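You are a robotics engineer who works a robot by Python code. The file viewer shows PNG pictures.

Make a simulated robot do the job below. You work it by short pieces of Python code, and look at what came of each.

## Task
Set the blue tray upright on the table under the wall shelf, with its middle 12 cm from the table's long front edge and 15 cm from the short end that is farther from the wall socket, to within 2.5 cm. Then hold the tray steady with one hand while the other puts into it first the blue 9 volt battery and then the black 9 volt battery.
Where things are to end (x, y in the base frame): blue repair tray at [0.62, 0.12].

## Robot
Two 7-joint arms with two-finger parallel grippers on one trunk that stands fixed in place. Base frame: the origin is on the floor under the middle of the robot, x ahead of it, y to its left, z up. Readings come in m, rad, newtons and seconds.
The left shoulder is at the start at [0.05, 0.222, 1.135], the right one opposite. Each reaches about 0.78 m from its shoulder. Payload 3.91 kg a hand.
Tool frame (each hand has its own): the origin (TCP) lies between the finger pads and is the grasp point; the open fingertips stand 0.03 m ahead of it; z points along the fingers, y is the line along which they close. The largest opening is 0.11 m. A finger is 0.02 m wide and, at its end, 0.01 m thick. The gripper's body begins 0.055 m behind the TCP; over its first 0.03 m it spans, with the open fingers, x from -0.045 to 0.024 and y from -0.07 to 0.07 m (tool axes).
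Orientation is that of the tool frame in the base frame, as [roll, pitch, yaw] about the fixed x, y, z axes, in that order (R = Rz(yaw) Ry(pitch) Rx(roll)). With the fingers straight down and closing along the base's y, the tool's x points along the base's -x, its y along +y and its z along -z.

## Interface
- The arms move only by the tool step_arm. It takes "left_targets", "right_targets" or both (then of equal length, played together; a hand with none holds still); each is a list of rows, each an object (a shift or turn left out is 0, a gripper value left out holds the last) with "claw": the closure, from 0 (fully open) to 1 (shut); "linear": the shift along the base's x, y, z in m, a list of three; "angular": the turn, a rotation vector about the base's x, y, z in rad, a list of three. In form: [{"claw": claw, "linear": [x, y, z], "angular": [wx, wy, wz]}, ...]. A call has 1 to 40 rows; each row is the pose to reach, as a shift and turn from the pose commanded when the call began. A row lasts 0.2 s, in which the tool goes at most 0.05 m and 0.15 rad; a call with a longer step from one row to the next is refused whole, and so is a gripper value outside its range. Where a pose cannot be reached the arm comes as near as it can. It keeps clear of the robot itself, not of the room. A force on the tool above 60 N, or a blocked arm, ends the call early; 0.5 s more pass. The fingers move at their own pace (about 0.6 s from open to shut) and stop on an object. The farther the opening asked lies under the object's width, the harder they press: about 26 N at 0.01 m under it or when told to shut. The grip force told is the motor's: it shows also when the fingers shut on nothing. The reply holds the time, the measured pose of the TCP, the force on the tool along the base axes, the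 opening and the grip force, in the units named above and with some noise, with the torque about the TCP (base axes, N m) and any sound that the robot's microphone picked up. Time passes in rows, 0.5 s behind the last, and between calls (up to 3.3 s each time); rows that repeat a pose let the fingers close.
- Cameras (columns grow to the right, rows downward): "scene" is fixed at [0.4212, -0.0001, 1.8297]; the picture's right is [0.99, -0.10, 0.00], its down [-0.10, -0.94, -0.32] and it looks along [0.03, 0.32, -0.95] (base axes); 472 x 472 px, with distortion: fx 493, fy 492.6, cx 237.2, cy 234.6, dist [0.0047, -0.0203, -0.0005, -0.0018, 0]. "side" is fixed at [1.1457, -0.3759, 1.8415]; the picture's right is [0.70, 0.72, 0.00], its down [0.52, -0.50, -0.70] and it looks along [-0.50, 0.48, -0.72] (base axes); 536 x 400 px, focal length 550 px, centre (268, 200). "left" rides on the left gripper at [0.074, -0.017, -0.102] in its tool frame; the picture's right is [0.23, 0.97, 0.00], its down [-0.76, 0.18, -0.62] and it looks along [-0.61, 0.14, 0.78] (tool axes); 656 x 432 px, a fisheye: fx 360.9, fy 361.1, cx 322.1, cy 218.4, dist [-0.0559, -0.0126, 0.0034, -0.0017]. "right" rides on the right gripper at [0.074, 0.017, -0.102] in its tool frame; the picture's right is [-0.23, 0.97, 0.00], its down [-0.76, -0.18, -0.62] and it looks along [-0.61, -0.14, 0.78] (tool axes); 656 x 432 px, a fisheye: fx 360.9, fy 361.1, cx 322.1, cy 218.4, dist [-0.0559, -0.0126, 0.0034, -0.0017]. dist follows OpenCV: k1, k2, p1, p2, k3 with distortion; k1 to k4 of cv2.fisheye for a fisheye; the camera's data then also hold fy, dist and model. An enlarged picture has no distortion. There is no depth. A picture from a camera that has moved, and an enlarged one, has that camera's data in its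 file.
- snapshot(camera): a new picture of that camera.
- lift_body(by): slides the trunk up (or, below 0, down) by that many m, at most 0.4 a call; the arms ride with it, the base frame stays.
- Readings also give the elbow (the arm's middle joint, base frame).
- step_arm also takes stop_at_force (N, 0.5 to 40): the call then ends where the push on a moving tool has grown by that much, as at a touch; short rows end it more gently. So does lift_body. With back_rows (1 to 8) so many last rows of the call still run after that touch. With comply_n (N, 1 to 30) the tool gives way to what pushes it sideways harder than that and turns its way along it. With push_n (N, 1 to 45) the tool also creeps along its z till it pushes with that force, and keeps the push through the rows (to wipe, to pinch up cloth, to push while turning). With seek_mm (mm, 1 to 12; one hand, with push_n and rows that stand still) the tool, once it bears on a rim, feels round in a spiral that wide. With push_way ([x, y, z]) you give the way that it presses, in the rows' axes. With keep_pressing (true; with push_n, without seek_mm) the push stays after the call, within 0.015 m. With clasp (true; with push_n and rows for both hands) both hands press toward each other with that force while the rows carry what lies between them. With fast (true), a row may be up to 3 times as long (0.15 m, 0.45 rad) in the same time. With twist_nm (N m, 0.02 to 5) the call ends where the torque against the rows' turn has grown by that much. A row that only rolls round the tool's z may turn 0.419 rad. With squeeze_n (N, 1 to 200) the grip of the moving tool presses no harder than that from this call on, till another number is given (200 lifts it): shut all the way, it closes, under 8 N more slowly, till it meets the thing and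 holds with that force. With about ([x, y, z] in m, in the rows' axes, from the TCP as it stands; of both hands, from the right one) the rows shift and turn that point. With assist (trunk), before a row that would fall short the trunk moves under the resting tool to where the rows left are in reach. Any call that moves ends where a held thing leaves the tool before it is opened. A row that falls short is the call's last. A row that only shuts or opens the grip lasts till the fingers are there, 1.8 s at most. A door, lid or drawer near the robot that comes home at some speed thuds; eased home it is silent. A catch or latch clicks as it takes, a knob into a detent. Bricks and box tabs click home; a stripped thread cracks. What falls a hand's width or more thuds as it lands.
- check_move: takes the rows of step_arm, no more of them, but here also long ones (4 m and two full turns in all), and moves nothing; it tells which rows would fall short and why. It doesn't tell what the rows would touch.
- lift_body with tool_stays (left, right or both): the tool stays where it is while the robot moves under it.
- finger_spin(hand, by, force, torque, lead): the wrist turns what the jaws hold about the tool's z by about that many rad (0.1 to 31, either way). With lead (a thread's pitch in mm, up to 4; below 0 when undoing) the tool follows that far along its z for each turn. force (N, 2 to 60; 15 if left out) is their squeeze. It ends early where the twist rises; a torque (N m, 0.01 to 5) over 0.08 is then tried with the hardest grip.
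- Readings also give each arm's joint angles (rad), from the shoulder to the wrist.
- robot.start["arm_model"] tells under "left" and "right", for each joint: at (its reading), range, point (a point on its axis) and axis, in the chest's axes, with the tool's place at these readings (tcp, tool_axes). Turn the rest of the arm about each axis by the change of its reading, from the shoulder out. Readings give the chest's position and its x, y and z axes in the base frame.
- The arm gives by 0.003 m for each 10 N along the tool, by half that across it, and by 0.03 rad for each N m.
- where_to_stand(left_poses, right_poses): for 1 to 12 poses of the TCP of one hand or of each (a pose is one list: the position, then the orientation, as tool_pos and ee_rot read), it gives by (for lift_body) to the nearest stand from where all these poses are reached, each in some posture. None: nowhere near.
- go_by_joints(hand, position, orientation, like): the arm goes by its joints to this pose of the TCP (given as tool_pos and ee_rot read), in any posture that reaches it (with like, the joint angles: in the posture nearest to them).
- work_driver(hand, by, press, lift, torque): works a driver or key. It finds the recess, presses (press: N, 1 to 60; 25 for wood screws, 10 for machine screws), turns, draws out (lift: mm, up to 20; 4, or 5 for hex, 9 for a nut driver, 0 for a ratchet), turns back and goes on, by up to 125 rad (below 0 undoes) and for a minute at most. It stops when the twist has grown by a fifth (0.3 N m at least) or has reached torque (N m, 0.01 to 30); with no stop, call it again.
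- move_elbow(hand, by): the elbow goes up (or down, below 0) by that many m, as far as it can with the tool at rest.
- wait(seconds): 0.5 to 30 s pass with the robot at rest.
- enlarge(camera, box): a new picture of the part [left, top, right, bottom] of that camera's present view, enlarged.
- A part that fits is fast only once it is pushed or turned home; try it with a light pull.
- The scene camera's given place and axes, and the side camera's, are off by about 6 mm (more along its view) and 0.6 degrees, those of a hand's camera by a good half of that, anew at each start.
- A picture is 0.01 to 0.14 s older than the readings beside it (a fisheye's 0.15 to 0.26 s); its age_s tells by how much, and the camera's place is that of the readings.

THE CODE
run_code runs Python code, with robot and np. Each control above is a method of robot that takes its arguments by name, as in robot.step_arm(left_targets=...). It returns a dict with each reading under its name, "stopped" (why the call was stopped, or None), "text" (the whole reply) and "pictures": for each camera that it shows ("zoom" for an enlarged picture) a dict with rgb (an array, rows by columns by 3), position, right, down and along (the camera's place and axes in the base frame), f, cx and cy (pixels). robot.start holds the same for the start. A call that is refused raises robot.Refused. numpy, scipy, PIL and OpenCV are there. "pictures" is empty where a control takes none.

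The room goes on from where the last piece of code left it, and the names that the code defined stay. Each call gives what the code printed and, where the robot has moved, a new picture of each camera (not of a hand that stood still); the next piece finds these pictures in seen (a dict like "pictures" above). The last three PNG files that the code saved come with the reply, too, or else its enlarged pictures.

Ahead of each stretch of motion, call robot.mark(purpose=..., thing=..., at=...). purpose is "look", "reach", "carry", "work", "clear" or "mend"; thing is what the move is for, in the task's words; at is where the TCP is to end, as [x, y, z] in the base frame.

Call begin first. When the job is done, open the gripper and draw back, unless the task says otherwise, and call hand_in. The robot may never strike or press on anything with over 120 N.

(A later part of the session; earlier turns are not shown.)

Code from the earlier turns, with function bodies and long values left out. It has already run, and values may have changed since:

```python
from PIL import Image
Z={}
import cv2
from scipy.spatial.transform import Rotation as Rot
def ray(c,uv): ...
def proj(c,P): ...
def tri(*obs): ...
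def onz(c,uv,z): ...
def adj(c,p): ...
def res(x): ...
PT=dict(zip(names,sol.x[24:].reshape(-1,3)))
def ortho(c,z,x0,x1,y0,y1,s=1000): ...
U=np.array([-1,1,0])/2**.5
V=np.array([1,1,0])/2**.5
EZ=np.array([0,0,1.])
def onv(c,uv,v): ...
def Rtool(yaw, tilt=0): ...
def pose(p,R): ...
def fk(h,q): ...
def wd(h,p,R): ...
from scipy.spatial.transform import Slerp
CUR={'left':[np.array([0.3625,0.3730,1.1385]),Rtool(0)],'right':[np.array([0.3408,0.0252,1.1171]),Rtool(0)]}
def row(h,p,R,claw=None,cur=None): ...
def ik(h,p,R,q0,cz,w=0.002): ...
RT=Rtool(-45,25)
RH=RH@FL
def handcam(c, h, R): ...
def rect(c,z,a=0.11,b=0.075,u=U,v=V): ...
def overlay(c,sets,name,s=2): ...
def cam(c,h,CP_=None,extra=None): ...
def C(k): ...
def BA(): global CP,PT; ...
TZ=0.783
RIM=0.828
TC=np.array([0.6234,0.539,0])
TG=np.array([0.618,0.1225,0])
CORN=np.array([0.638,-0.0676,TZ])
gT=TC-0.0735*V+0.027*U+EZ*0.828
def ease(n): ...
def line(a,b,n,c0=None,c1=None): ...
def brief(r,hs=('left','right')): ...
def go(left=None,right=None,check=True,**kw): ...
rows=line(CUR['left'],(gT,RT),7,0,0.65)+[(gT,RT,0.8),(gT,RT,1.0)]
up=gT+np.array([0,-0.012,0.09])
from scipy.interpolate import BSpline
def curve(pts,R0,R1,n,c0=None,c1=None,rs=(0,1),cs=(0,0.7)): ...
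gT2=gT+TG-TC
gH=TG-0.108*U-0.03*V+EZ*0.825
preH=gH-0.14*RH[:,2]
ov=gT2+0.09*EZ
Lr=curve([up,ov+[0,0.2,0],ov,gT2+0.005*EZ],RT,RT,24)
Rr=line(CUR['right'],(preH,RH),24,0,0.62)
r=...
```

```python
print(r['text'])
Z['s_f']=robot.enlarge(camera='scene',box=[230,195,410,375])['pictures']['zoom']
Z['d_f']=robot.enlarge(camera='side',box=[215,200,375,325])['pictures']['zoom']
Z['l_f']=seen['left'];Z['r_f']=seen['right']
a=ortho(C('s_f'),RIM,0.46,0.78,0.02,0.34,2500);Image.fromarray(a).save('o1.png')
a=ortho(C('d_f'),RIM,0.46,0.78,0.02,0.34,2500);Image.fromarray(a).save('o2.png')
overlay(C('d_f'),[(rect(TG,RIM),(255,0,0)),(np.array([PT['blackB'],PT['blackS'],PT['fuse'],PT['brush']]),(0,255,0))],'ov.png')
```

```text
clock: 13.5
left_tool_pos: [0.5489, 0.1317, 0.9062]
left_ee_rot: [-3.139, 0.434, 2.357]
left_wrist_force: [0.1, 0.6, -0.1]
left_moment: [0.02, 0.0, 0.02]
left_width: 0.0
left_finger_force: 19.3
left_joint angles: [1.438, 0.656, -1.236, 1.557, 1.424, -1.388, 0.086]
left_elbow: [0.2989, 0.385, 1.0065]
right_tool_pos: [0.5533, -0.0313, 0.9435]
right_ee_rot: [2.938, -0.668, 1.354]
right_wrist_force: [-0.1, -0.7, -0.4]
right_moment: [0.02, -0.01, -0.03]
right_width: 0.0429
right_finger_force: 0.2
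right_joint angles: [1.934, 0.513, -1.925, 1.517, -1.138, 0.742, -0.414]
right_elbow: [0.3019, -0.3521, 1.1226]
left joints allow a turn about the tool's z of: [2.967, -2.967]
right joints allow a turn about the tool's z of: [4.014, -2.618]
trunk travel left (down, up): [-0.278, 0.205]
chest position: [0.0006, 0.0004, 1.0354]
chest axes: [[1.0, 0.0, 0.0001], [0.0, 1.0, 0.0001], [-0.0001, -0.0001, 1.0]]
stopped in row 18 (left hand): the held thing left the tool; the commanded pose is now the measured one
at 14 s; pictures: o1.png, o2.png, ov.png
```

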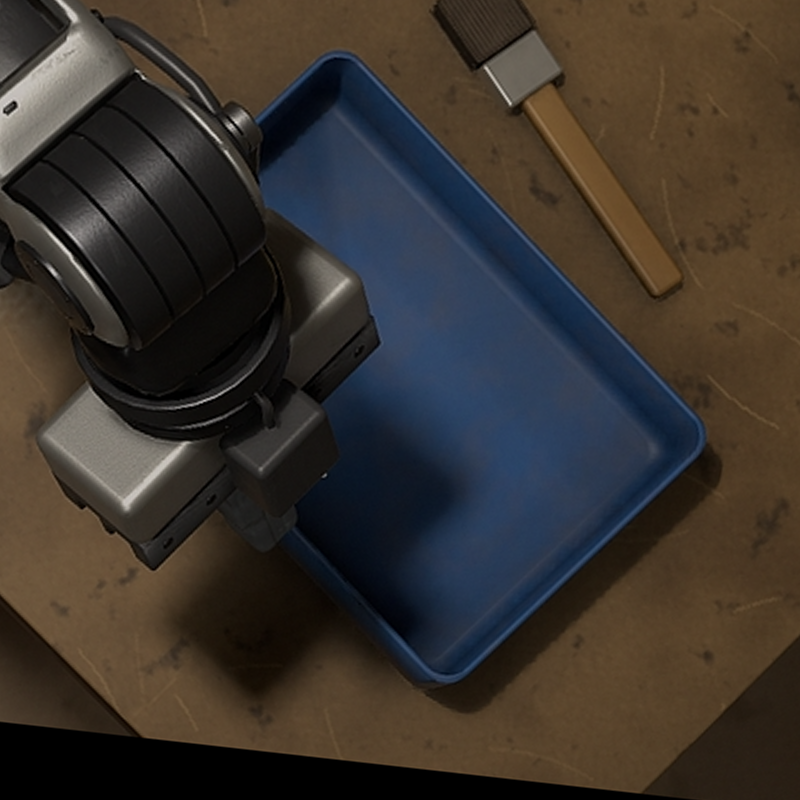

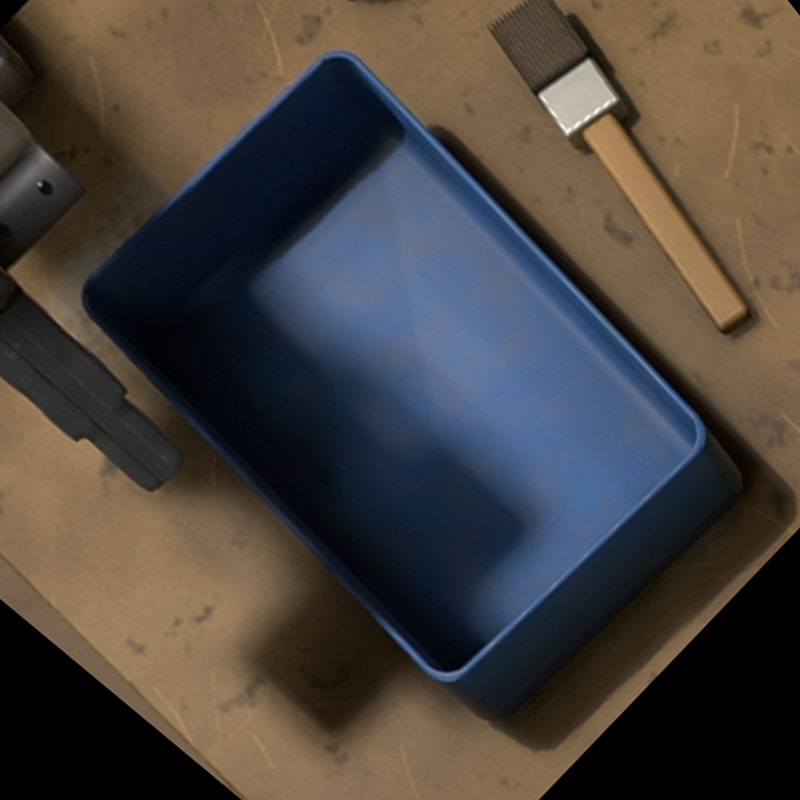

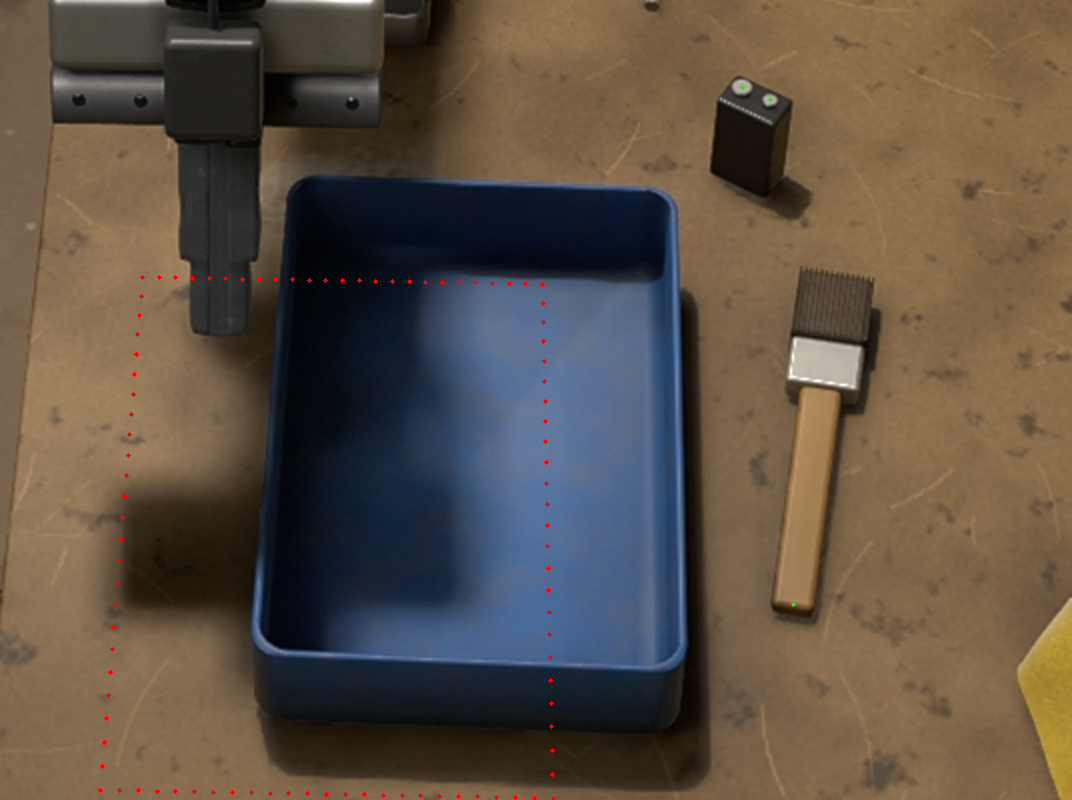

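```python
T1=np.array([0.6172,0.1934,0]);Rz=Rot.from_euler('z',-1.1,degrees=True).as_matrix()
R1=Rtool(-46.1,20);offT=-0.0728*V+0.004*U+0.824*EZ
g1=T1+Rz@offT
robot.mark(purpose='mend',thing='blue tray',at=g1.tolist())
Lr=curve([CUR['left'][0],g1-0.075*R1[:,2],g1],CUR['left'][1],R1,8,1.0,0.62,rs=(0,0.6),cs=(0,0.12))+[(g1,R1,0.8),(g1,R1,1.0)]
Rr=line(CUR['right'],(preH,RH),8);Rr+=[Rr[-1]]*2
r=go(left=Lr,right=Rr);print(g1)
```

```text
t 16.4 stopped None
left [0.5631, 0.1454, 0.8249] [3.141, 0.353, 2.341] F [0.3, -0.3, 0.5] M [0.01, 0.03, -0.06] w 0.0028 26.0 q [1.323, 0.616, -1.29, 1.424, 1.361, -1.319, -0.033]
right [0.6028, -0.0448, 0.9228] [3.137, -0.783, 0.794] F [0.6, 0.4, 0.6] M [-0.04, -0.03, -0.03] w 0.0429 0.1 q [1.946, 0.456, -2.077, 1.445, -1.267, 0.52, 0.113]
left_mean force [0.43, 0.0, 0.1]
right_mean force [-0.01, -0.1, 0.02]
left joints allow a turn about the tool's z of [2.967, -3.142]
right joints allow a turn about the tool's z of [3.491, -3.142]
[0.562  0.1458 0.824 ]
at 16 s; pictures: scene, right, left, side
```

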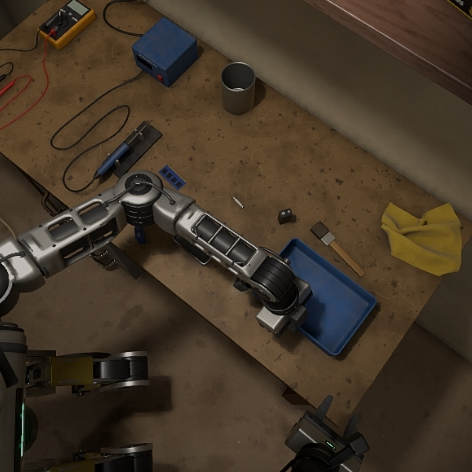

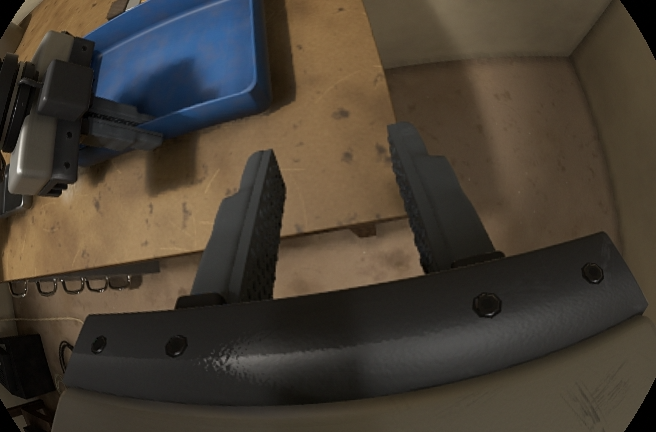

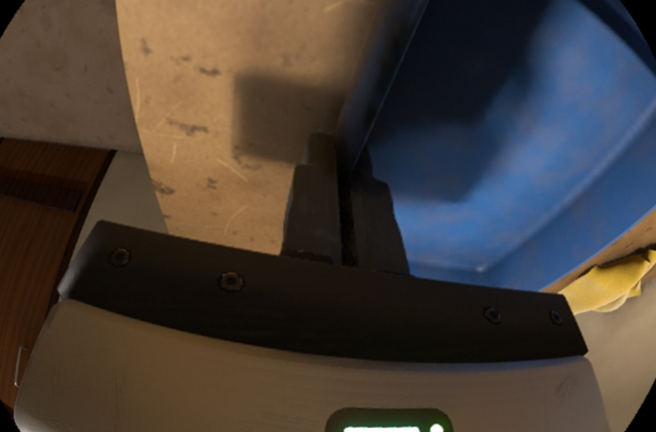

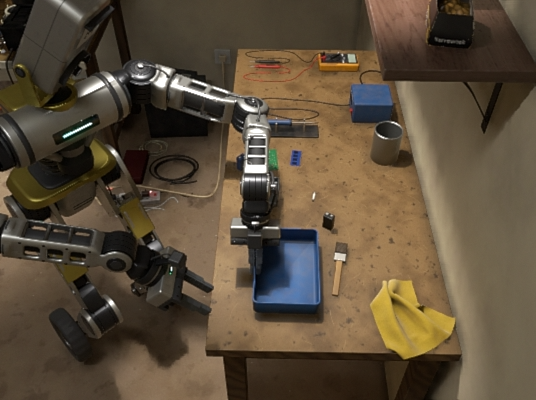

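```python
g2=TG+offT-[0.001,0,0];R2=Rtool(-45,20)
robot.mark(purpose='carry',thing='blue tray',at=g2.tolist())
r=go(left=curve([g1,g1+0.014*EZ,g2+0.014*EZ,g2-0.0005*EZ],R1,R2,9))
Z['d_p']=robot.enlarge(camera='side',box=[185,220,365,360])['pictures']['zoom']
overlay(C('d_p'),[(rect(TG,RIM,0.1095,0.074),(255,0,0)),(np.array([CORN]),(0,255,0))],'a.png')
Z['r_p']=robot.snapshot(camera='right')['pictures']['right']
overlay(C('r_p'),[(rect(TG,RIM,0.1095,0.074),(255,0,0)),(np.array([CORN,gH]),(0,255,0))],'b.png')
```

```text
t 18.6 stopped None
left [0.5624, 0.0734, 0.824] [3.134, 0.353, 2.36] F [0.1, 0.5, 3.1] M [-0.01, 0.04, -0.02] w 0.0028 25.8 q [1.354, 0.442, -1.339, 1.375, 1.304, -1.318, 0.122]
right [0.6027, -0.0447, 0.9227] [3.137, -0.783, 0.794] F [0.1, -1.0, 0.0] M [0.0, -0.03, 0.01] w 0.0429 0.1 q [1.948, 0.456, -2.077, 1.443, -1.265, 0.522, 0.113]
left joints allow a turn about the tool's z of [3.142, -2.967]
at 19 s; pictures: scene, left, side, a.png, b.png
```

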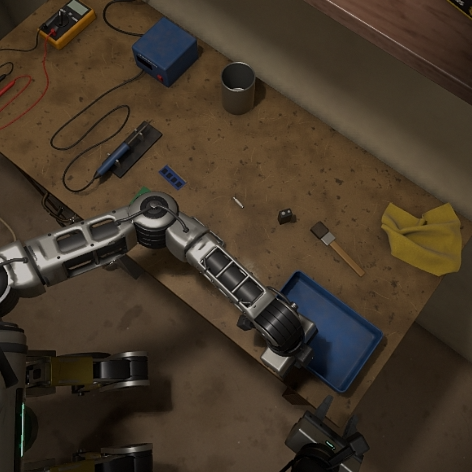

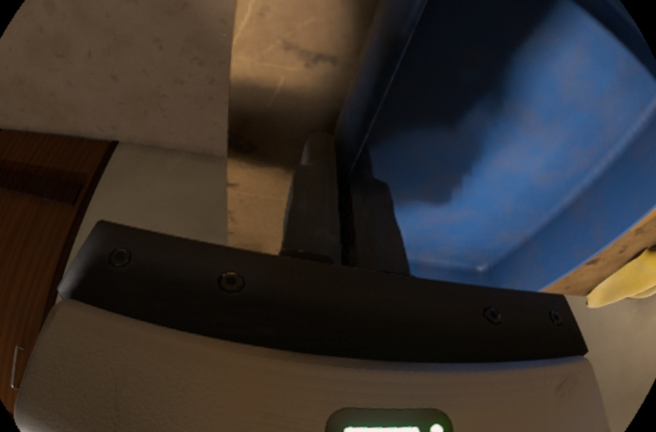

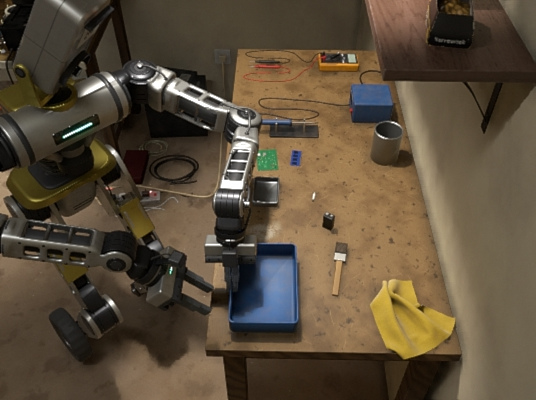

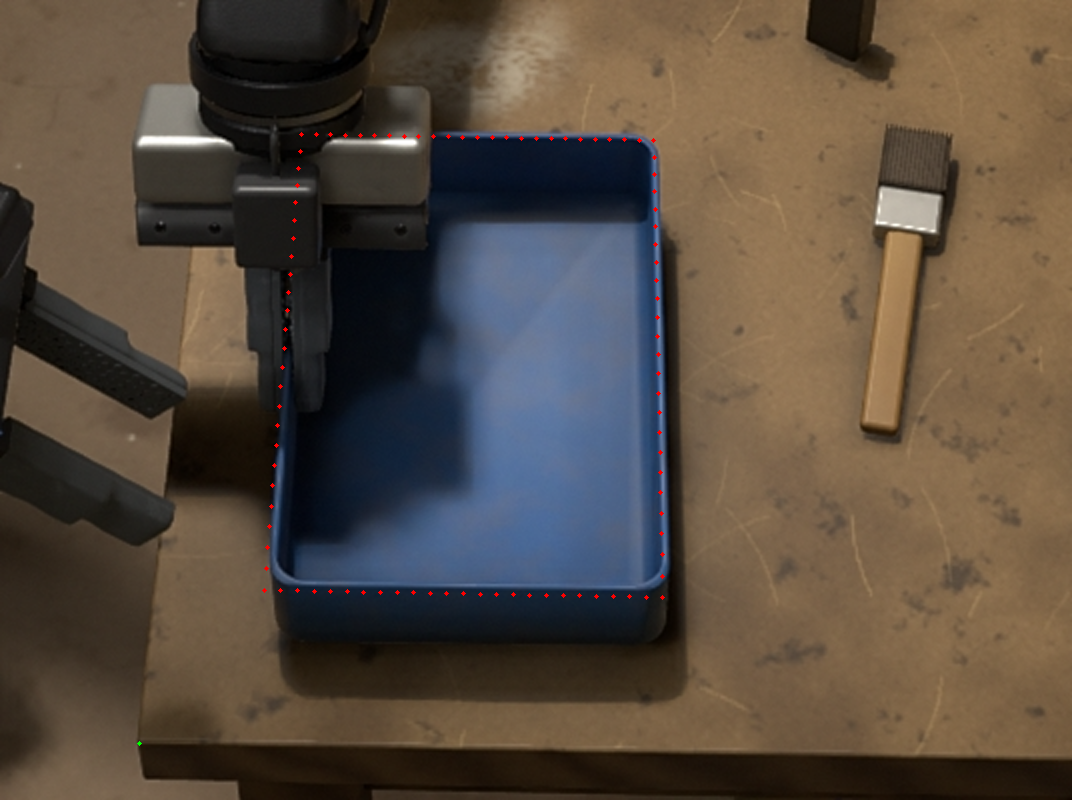

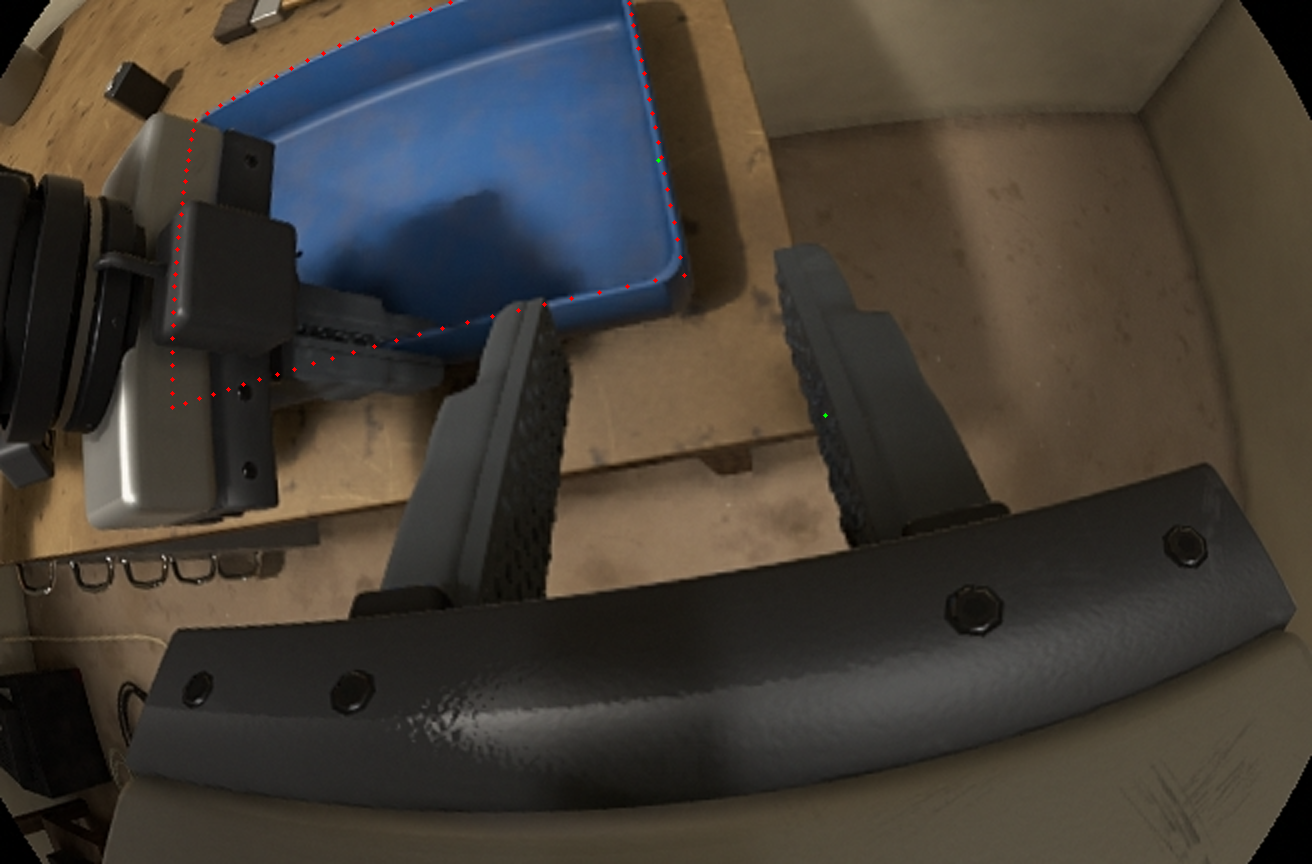

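```python
out=CUR['left'][0]-0.075*R2[:,2]
robot.mark(purpose='clear',thing='blue tray',at=out.tolist())
r=go(left=[(CUR['left'][0],R2,0.7),(CUR['left'][0],R2,0.55)]+line(CUR['left'],(out,R2),4))
assert not r['stopped']
BL=(PT['blueB']+PT['blueS'])/2;BL[2]=0.824;RB=Rtool(-88)
preB=BL+0.075*EZ
gH=TG-0.1068*U-0.03*V+EZ*0.825
robot.mark(purpose='reach',thing='blue 9 volt battery (left hand); blue tray, to hold it steady (right hand)',at=BL.tolist())
Lr=curve([out,(out+preB)/2+0.04*EZ,preB],R2,RB,14)
Rr=line(CUR['right'],(gH,RH),10)+[(gH,RH,0.7),(gH,RH,0.8),(gH,RH,0.92),(gH,RH,1.0)]
r=go(left=Lr,right=Rr);print(gH,preB)
```

```text
t 21.1 stopped None
left [0.5443, 0.0906, 0.893] [3.138, 0.355, 2.358] F [0.7, 0.7, -0.4] M [0.0, 0.04, 0.0] w 0.0496 0.0 q [1.445, 0.518, -1.264, 1.496, 1.379, -1.456, 0.161]
right [0.6029, -0.0447, 0.9224] [3.139, -0.783, 0.794] F [-0.3, -0.6, -0.4] M [0.02, 0.0, -0.02] w 0.0429 0.1 q [1.948, 0.456, -2.077, 1.443, -1.265, 0.522, 0.113]
left joints allow a turn about the tool's z of [3.142, -3.142]
t 24.4 stopped None
left [0.2656, 0.3701, 0.9003] [-3.141, 0.002, 1.608] F [1.0, -0.3, -1.0] M [0.0, 0.04, 0.0] w 0.0496 0.0 q [1.354, 1.742, -1.143, 2.332, 1.749, -1.696, -0.927]
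right [0.6723, 0.0256, 0.8248] [-3.141, -0.782, 0.787] F [0.2, -0.6, 0.3] M [0.04, -0.04, -0.03] w 0.0024 26.1 q [1.573, 0.093, -1.932, 0.81, -1.173, 0.538, -0.197]
left joints allow a turn about the tool's z of [2.094, -3.84]
right joints allow a turn about the tool's z of [3.665, -2.793]
[0.6723 0.0258 0.825 ] [0.2661 0.3715 0.899 ]
at 24 s; pictures: scene, right, left, side
```

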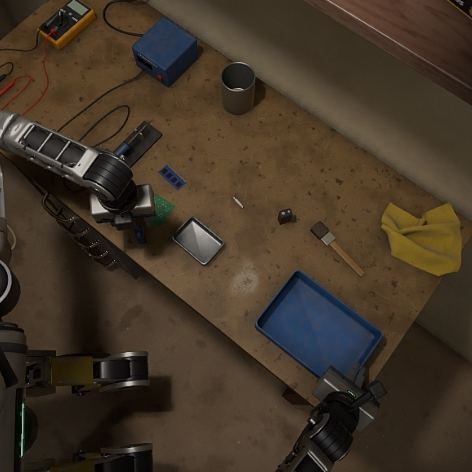

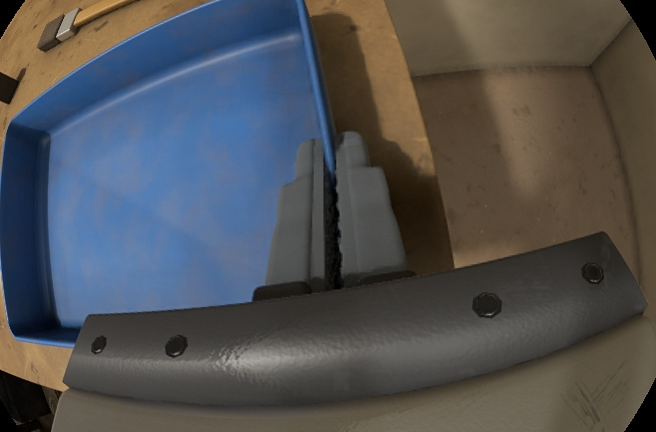

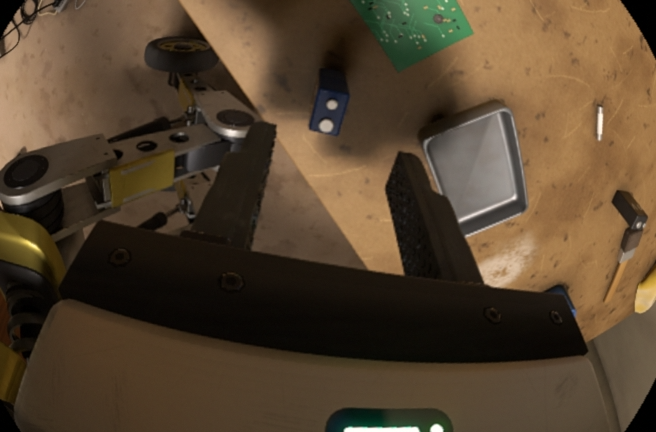

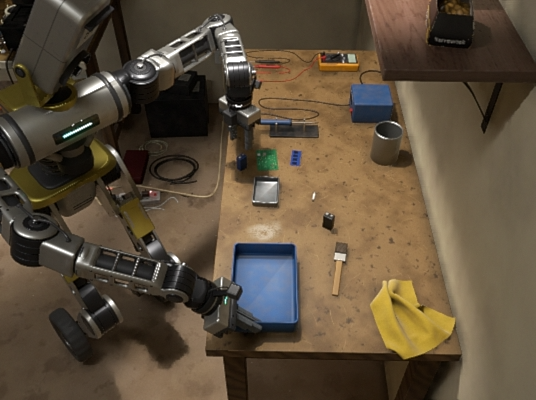

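```python
Z['l_B']=robot.enlarge(camera='left',box=[270,45,390,165])['pictures']['zoom']
overlay(C('l_B'),[(np.array([PT['blueB'],PT['blueS'],PT['p4']]),(255,0,0))],'a.png',1)
c=C('l_B');g=c['rgb'].astype(int)
m=((g.min(2)>110)).astype(np.uint8);n,lab,st,ce=cv2.connectedComponentsWithStats(m)
for i in range(1,n):
    if st[i,4]>300: print(ce[i],st[i,4],onz(c,ce[i],0.8315))
print(PT['blueB'],PT['blueS'])
```

```text
[334.8385 356.93  ] 1529 [0.2648 0.3788 0.8315]
[306.2438 465.8519] 2904 [0.2651 0.3662 0.8315]
[0.2663 0.3652 0.8317] [0.2659 0.3777 0.8316]
at 24 s; pictures: a.png
```

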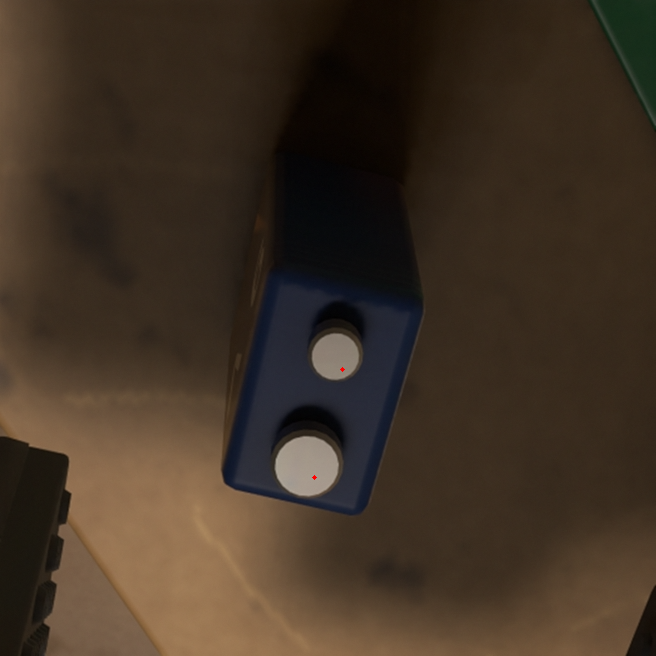

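```python
BL=np.array([0.2652,0.3725,0.8235])
robot.mark(purpose='reach',thing='blue 9 volt battery',at=BL.tolist())
r=go(left=line(CUR['left'],(BL,RB),6,0.55,0.62)+[(BL,RB,0.75),(BL,RB,0.86),(BL,RB,1.0)])
```

```text
t 27.4 stopped None
left [0.2635, 0.3722, 0.8245] [-3.139, 0.0, 1.608] F [-0.3, 0.3, 0.2] M [0.02, 0.0, 0.0] w 0.0168 25.3 q [1.234, 1.754, -1.349, 2.349, 1.539, -1.45, -0.932]
right [0.6722, 0.0259, 0.8248] [-3.141, -0.782, 0.789] F [0.1, 0.7, 0.2] M [-0.04, -0.04, -0.02] w 0.0024 26.2 q [1.576, 0.093, -1.932, 0.812, -1.173, 0.539, -0.194]
left_mean force [0.08, -0.07, -0.15]
right_mean force [0.0, 0.1, 0.32]
left joints allow a turn about the tool's z of [1.92, -3.84]
at 27 s; pictures: scene, left, side
```

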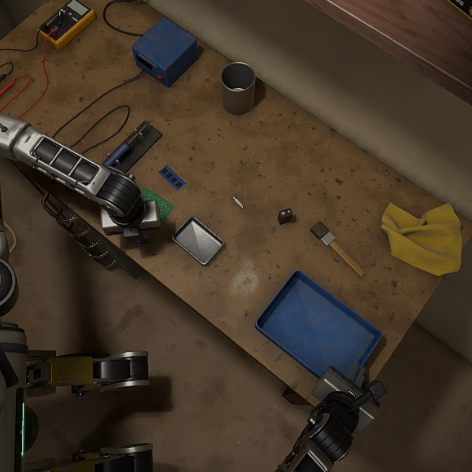

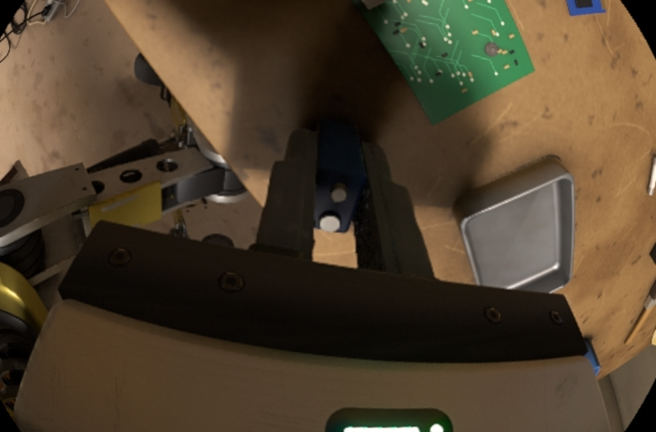

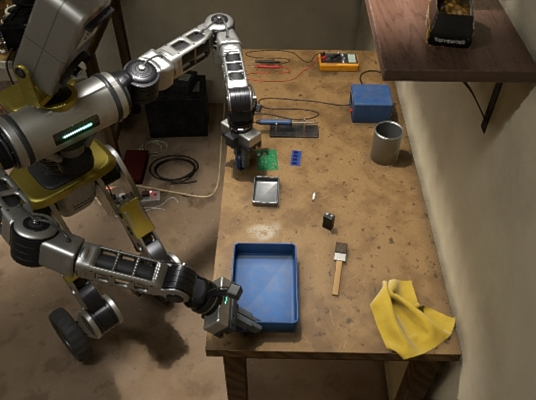

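```python
def arch(a,b,z,k=0.05):
    A=np.r_[a[:2],z];B=np.r_[b[:2],z];d=(B-A)/np.linalg.norm(B-A)
    return [a,A,A+2*k*d,B-2*k*d,B,b]
PB=TG+0.02*U-0.005*V+EZ*(BL[2]+0.003);RP=Rtool(-45)
robot.mark(purpose='carry',thing='blue 9 volt battery',at=PB.tolist())
r=go(left=curve(arch(BL,PB+0.006*EZ,BL[2]+0.072),RB,RP,20,rs=(0.15,0.8)))
if not r['stopped']:
    r=go(left=[(PB+d*EZ,RP,None) for d in (0.004,0.002,0.0005,-0.001,-0.0025)],stop_at_force=2.5)
    print(r['text'])
```

```text
t 31.9 stopped None
left [0.5983, 0.1333, 0.8323] [3.139, 0.003, 2.356] F [-0.1, 0.5, -0.9] M [-0.01, 0.03, -0.01] w 0.0168 26.7 q [1.463, 0.22, -1.344, 0.796, 1.353, -1.637, -0.23]
right [0.6723, 0.0259, 0.8248] [-3.141, -0.782, 0.789] F [0.1, -0.5, -0.2] M [-0.06, -0.03, 0.02] w 0.0024 26.5 q [1.578, 0.094, -1.932, 0.813, -1.171, 0.541, -0.194]
left joints allow a turn about the tool's z of [2.793, -3.316]
t 33.3 stopped stopped in row 5 (left hand): the force on the tool changed by as much as was asked; the commanded pose now lies on the row's line, as far along as the tool got
left [0.5989, 0.1318, 0.8292] [3.139, 0.003, 2.356] F [-0.5, 0.2, 0.6] M [-0.01, 0.0, 0.03] w 0.0168 26.2 q [1.457, 0.216, -1.344, 0.789, 1.349, -1.632, -0.234]
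right [0.6722, 0.0258, 0.8248] [-3.141, -0.782, 0.789] F [0.3, -0.8, 0.7] M [-0.04, -0.06, 0.03] w 0.0024 26.2 q [1.578, 0.094, -1.932, 0.813, -1.173, 0.541, -0.194]
left joints allow a turn about the tool's z of [2.793, -3.316]
stopped in row 5 (left hand) the force on the tool changed by as much as was asked; the commanded pose now lies on the row's line, as far along as the tool got
clock: 33.3
left_tool_pos: [0.5989, 0.1318, 0.8292]
left_ee_rot: [3.139, 0.003, 2.356]
left_wrist_force: [-0.5, 0.2, 0.6]
left_moment: [-0.01, 0.0, 0.03]
left_width: 0.0168
left_finger_force: 26.2
left_joint angles: [1.457, 0.216, -1.344, 0.789, 1.349, -1.632, -0.234]
left_elbow: [0.3424, 0.2679, 1.0047]
right_tool_pos: [0.6722, 0.0258, 0.8248]
right_ee_rot: [-3.141, -0.782, 0.789]
right_wrist_force: [0.3, -0.8, 0.7]
right_moment: [-0.04, -0.06, 0.03]
right_width: 0.0024
right_finger_force: 26.2
right_joint angles: [1.578, 0.094, -1.932, 0.813, -1.173, 0.541, -0.194]
right_elbow: [0.3489, -0.2324, 1.0279]
left joints allow a turn about the tool's z of: [2.793, -3.316]
trunk travel left (down, up): [-0.275, 0.208]
chest position: [-0.0001, 0.0004, 1.033]
chest axes: [[1.0, 0.0, 0.0], [0.0, 1.0, 0.0], [0.0, 0.0, 1.0]]
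stopped in row 5 (left hand): the force on the tool changed by as much as was asked; the commanded pose now lies on the row's line, as far along as the tool got
at 33 s; pictures: scene, left, side
```

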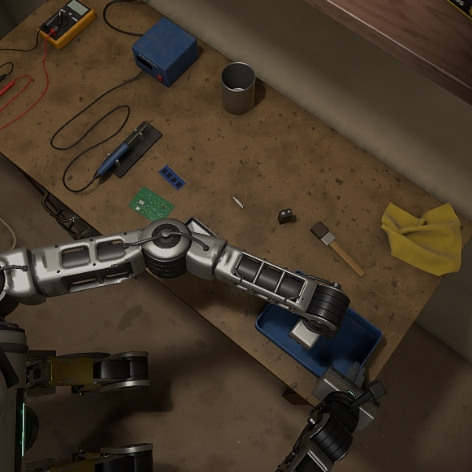

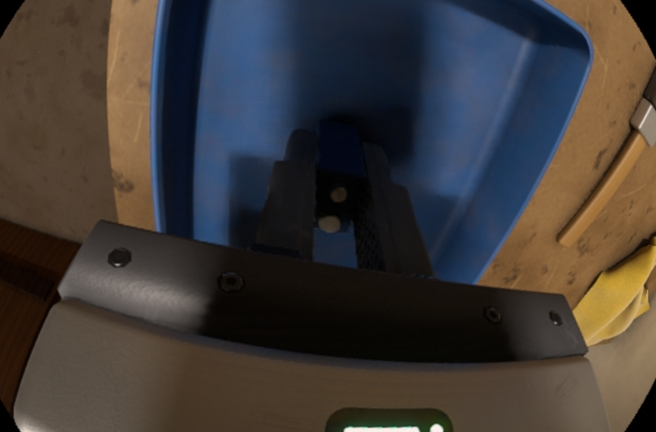

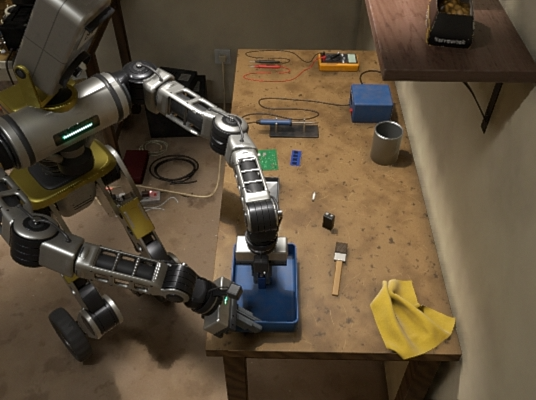

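```python
CUR['left'][1]=RP;p=CUR['left'][0].copy();out=p+0.06*EZ
robot.mark(purpose='clear',thing='blue 9 volt battery',at=out.tolist())
r=go(left=[(p,RP,0.72),(p,RP,0.55)]+line(CUR['left'],(out,RP),4))
assert not r['stopped']
BKc=(PT['blackB']+PT['blackS'])/2;RK=Rtool(13,10);dK=np.array([np.cos(np.radians(13)),np.sin(np.radians(13)),0])
BK=np.r_[BKc[:2],0.8245]-0.002*dK;preK=BK-0.075*RK[:,2]
robot.mark(purpose='reach',thing='black 9 volt battery',at=BK.tolist())
r=go(left=curve([out,(out+preK)/2+[-0.015,0,0.03],preK],RP,RK,12));print(preK)
Z['l_K']=robot.enlarge(camera='left',box=[270,45,390,165])['pictures']['zoom']
overlay(C('l_K'),[(np.array([PT['blackB'],PT['blackS']]),(255,0,0))],'a.png',1)
c=C('l_K');g=c['rgb'].astype(int)
m=((g.min(2)>110)).astype(np.uint8);n,lab,st,ce=cv2.connectedComponentsWithStats(m)
for i in range(1,n):
    if st[i,4]>300: print(ce[i],st[i,4],onz(c,ce[i],0.8315))
print(PT['blackB'],PT['blackS'])
```

```text
t 35.3 stopped None
left [0.5987, 0.1306, 0.8876] [3.141, 0.003, 2.356] F [0.5, -0.1, -0.2] M [0.0, 0.03, 0.0] w 0.05 0.1 q [1.553, 0.202, -1.3, 0.771, 1.365, -1.738, -0.237]
right [0.6723, 0.0258, 0.8248] [-3.141, -0.782, 0.789] F [-0.6, 0.1, 0.5] M [0.02, -0.09, 0.0] w 0.0024 25.9 q [1.578, 0.093, -1.932, 0.813, -1.173, 0.541, -0.194]
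left joints allow a turn about the tool's z of [2.793, -3.316]
t 38.1 stopped None
left [0.5738, 0.378, 0.8974] [3.137, 0.179, -2.909] F [-0.1, 0.1, -0.3] M [-0.04, 0.03, 0.01] w 0.05 0.0 q [1.487, 0.822, -1.222, 1.129, 1.304, -1.651, 0.496]
right [0.6722, 0.0259, 0.8248] [-3.141, -0.782, 0.789] F [0.7, -0.7, 0.6] M [-0.01, -0.05, 0.04] w 0.0024 26.1 q [1.578, 0.094, -1.932, 0.813, -1.171, 0.543, -0.194]
left joints allow a turn about the tool's z of [3.491, -2.443]
[0.5718 0.3772 0.8984]
[0.5802 0.3792 0.8318] [0.5926 0.3821 0.8324]
at 38 s; pictures: scene, left, side, a.png
```

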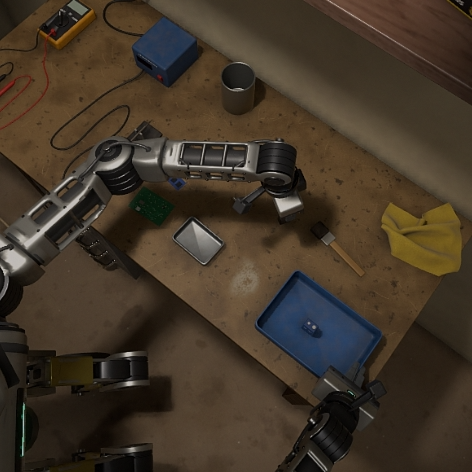

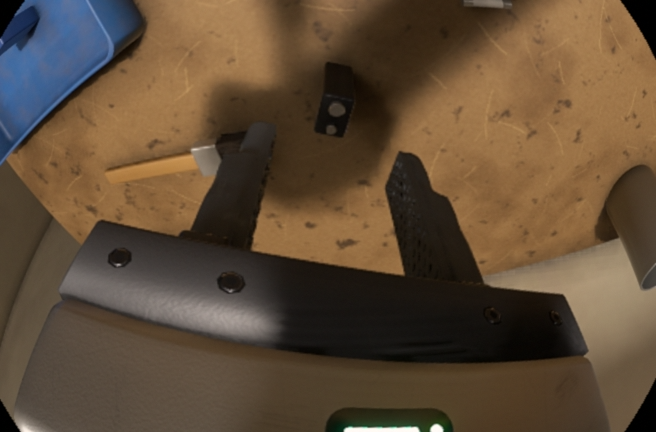

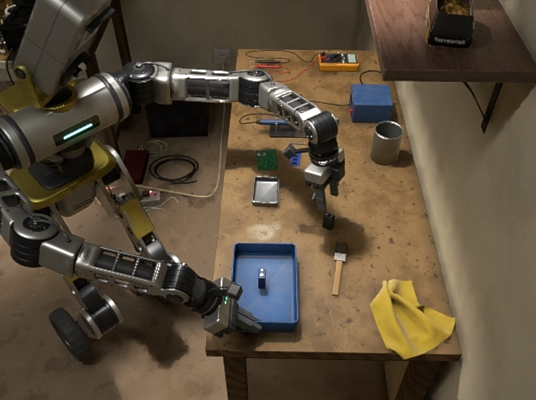

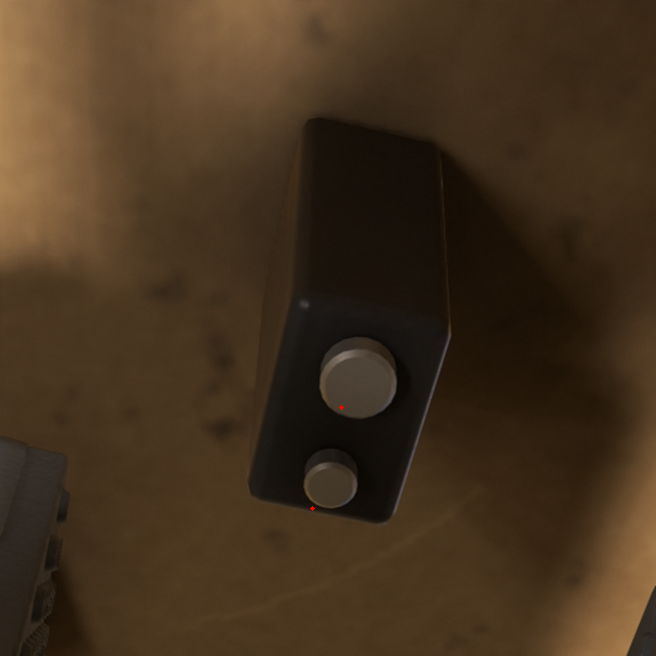

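```python
a=onz(c,(358,384),0.8315);b=onz(c,(331,484),0.8315);print(a,b,np.degrees(np.arctan2(*(b-a)[1::-1])))
BKc=(a+b)/2;assert np.linalg.norm(BKc[:2]-[0.5864,0.3807])<0.006
BK=np.r_[BKc[:2],0.8245]-0.0025*dK
robot.mark(purpose='reach',thing='black 9 volt battery',at=BK.tolist())
r=go(left=line(CUR['left'],(BK,RK),6,0.55,0.62)+[(BK,RK,0.75),(BK,RK,0.86),(BK,RK,1.0)]);print(BK)
zK=r['left_tool_pos'][2]
Z['s_q']=robot.enlarge(camera='scene',box=[245,260,395,410])['pictures']['zoom']
overlay(C('s_q'),[(rect(TG,RIM,0.1095,0.074),(255,0,0)),(np.array([np.r_[PB[:2],0.836],TG+0.07*U-0.005*V+0.836*EZ]),(0,255,0))],'a.png')
```

```text
[0.5772 0.3796 0.8315] [0.5893 0.3827 0.8315] 14.371569626036264
t 40.9 stopped None
left [0.5822, 0.3811, 0.8226] [3.138, 0.178, -2.914] F [-0.6, -0.8, 1.2] M [-0.01, 0.02, 0.0] w 0.0169 22.9 q [1.344, 0.805, -1.227, 1.087, 1.264, -1.497, 0.473]
right [0.6723, 0.0258, 0.8248] [-3.141, -0.782, 0.789] F [0.2, -0.1, 0.8] M [-0.02, -0.02, 0.02] w 0.0024 25.6 q [1.578, 0.094, -1.932, 0.815, -1.173, 0.543, -0.194]
left_mean force [0.04, 0.07, 0.29]
right_mean force [-0.01, 0.01, 0.32]
left joints allow a turn about the tool's z of [3.491, -2.618]
[0.5808 0.3806 0.8245]
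at 41 s; pictures: scene, left, side, a.png
```

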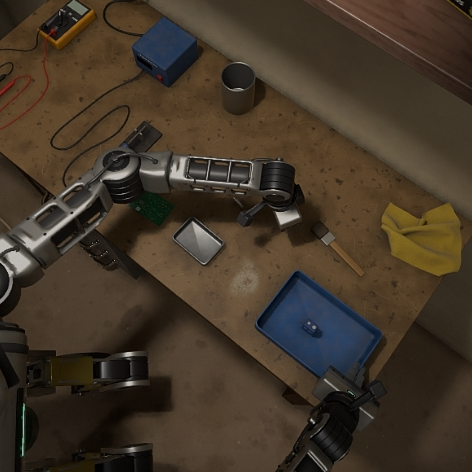

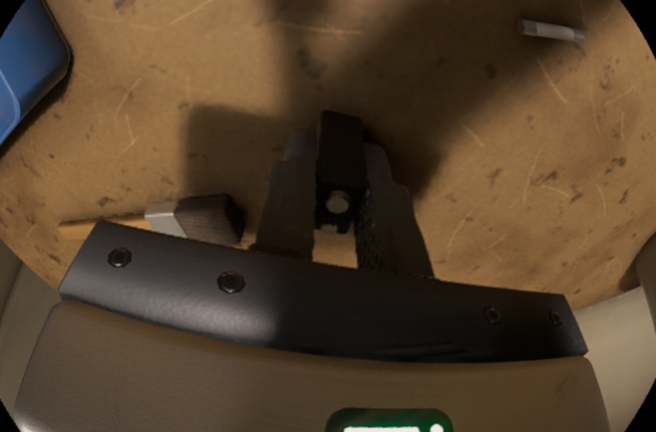

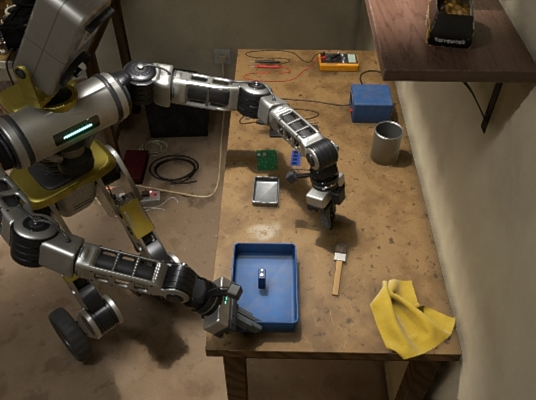

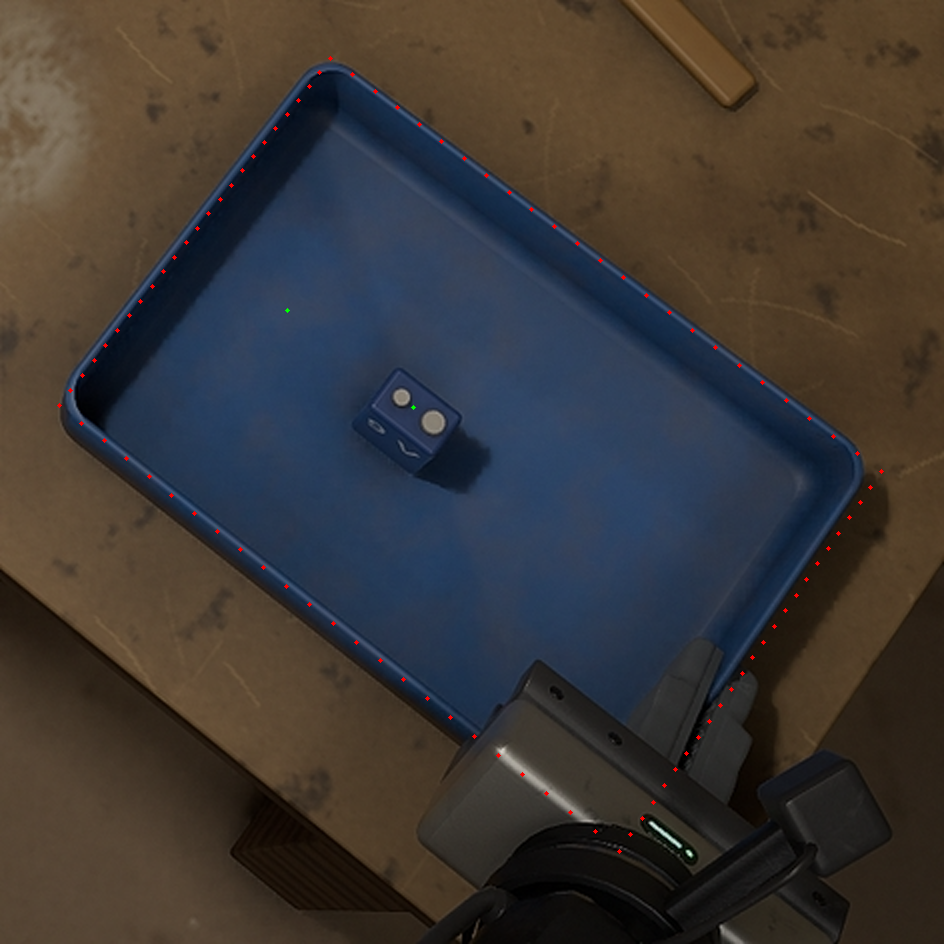

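```python
PK=TG+0.07*U-0.005*V+EZ*(zK+0.0047);RQ=Rtool(-45,10)
rows=curve(arch(BK,PK+0.006*EZ,BK[2]+0.075,0.035),RK,RQ,16,rs=(0.1,0.8))
for p,_,_ in rows:
    u=(p-TG)@U;bot=p[2]-zK+TZ
    if 0.088<u<0.135: assert bot>RIM+0.008,(u,bot)
robot.mark(purpose='carry',thing='black 9 volt battery',at=PK.tolist())
r=go(left=rows)
if not r['stopped']:
    r=go(left=[(PK+d*EZ,RQ,None) for d in (0.004,0.002,0.0005,-0.001,-0.0025,-0.004)],stop_at_force=2.5)
```

```text
t 44.4 stopped None
left [0.5642, 0.1683, 0.8343] [3.141, 0.174, 2.355] F [-0.5, -0.5, 0.0] M [-0.01, -0.01, 0.01] w 0.0169 23.1 q [1.367, 0.546, -1.258, 1.286, 1.358, -1.543, -0.087]
right [0.6723, 0.0258, 0.8248] [-3.141, -0.782, 0.789] F [0.1, -0.1, 0.5] M [0.01, -0.03, -0.02] w 0.0024 26.1 q [1.58, 0.094, -1.932, 0.815, -1.173, 0.543, -0.192]
left joints allow a turn about the tool's z of [2.793, -3.142]
t 46.0 stopped stopped in row 5 (left hand): the force on the tool changed by as much as was asked; the commanded pose now lies on the row's line, as far along as the tool got
left [0.5662, 0.1677, 0.8268] [3.141, 0.174, 2.355] F [-0.4, 0.2, 1.2] M [-0.05, -0.04, -0.01] w 0.0169 22.8 q [1.353, 0.543, -1.26, 1.281, 1.349, -1.527, -0.093]
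right [0.6723, 0.0258, 0.8248] [-3.141, -0.782, 0.789] F [-0.1, 0.4, 0.6] M [-0.03, -0.01, 0.0] w 0.0024 26.4 q [1.58, 0.094, -1.932, 0.815, -1.173, 0.543, -0.192]
left joints allow a turn about the tool's z of [2.793, -3.142]
stopped in row 5 (left hand) the force on the tool changed by as much as was asked; the commanded pose now lies on the row's line, as far along as the tool got
at 46 s; pictures: scene, left, side
```

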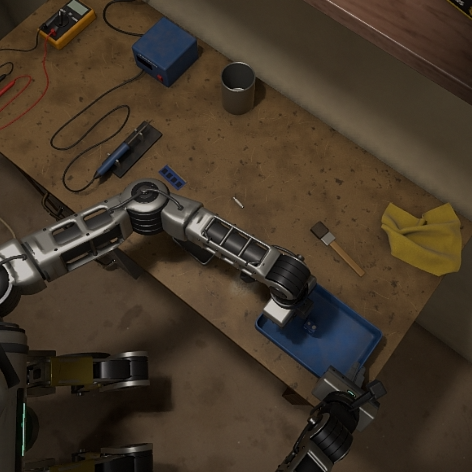

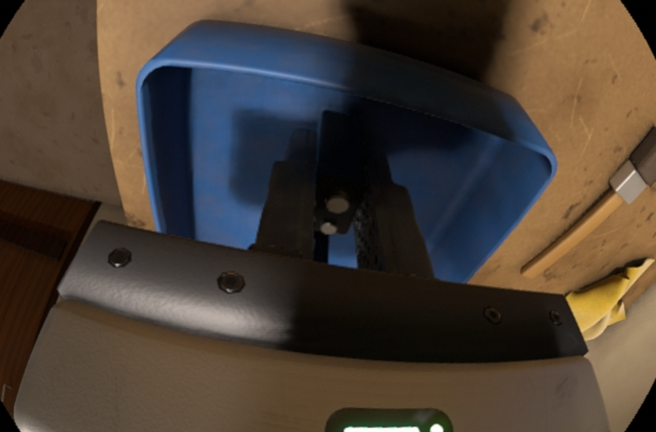

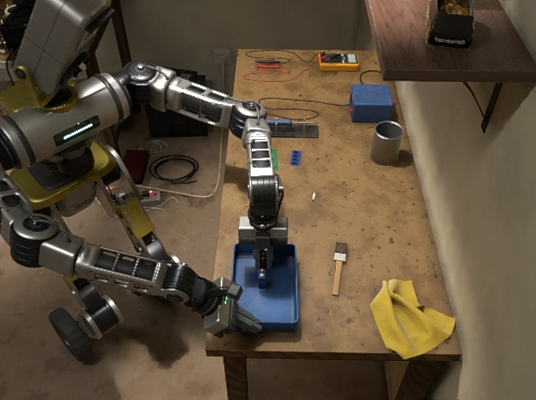

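```python
CUR['left'][1]=RQ;p=CUR['left'][0].copy();end=np.array([0.47,0.28,0.98])
robot.mark(purpose='clear',thing='black 9 volt battery',at=end.tolist())
r=go(left=[(p,RQ,0.72),(p,RQ,0.55)]+curve([p,p+0.05*EZ,p+0.13*EZ,end],RQ,RQ,10,0.55,0.0,cs=(0.45,0.9)))
```

```text
t 48.8 stopped None
left [0.4698, 0.2839, 0.981] [3.139, 0.18, 2.355] F [0.4, -0.3, -0.4] M [0.01, -0.01, 0.02] w 0.11 0.2 q [1.569, 0.967, -1.112, 1.653, 1.625, -1.848, -0.086]
right [0.6722, 0.0259, 0.8248] [-3.141, -0.782, 0.789] F [0.5, -0.8, 0.3] M [-0.02, -0.05, 0.03] w 0.0024 25.8 q [1.58, 0.094, -1.932, 0.815, -1.173, 0.543, -0.192]
left joints allow a turn about the tool's z of [2.793, -2.967]
at 49 s; pictures: scene, left, side
```

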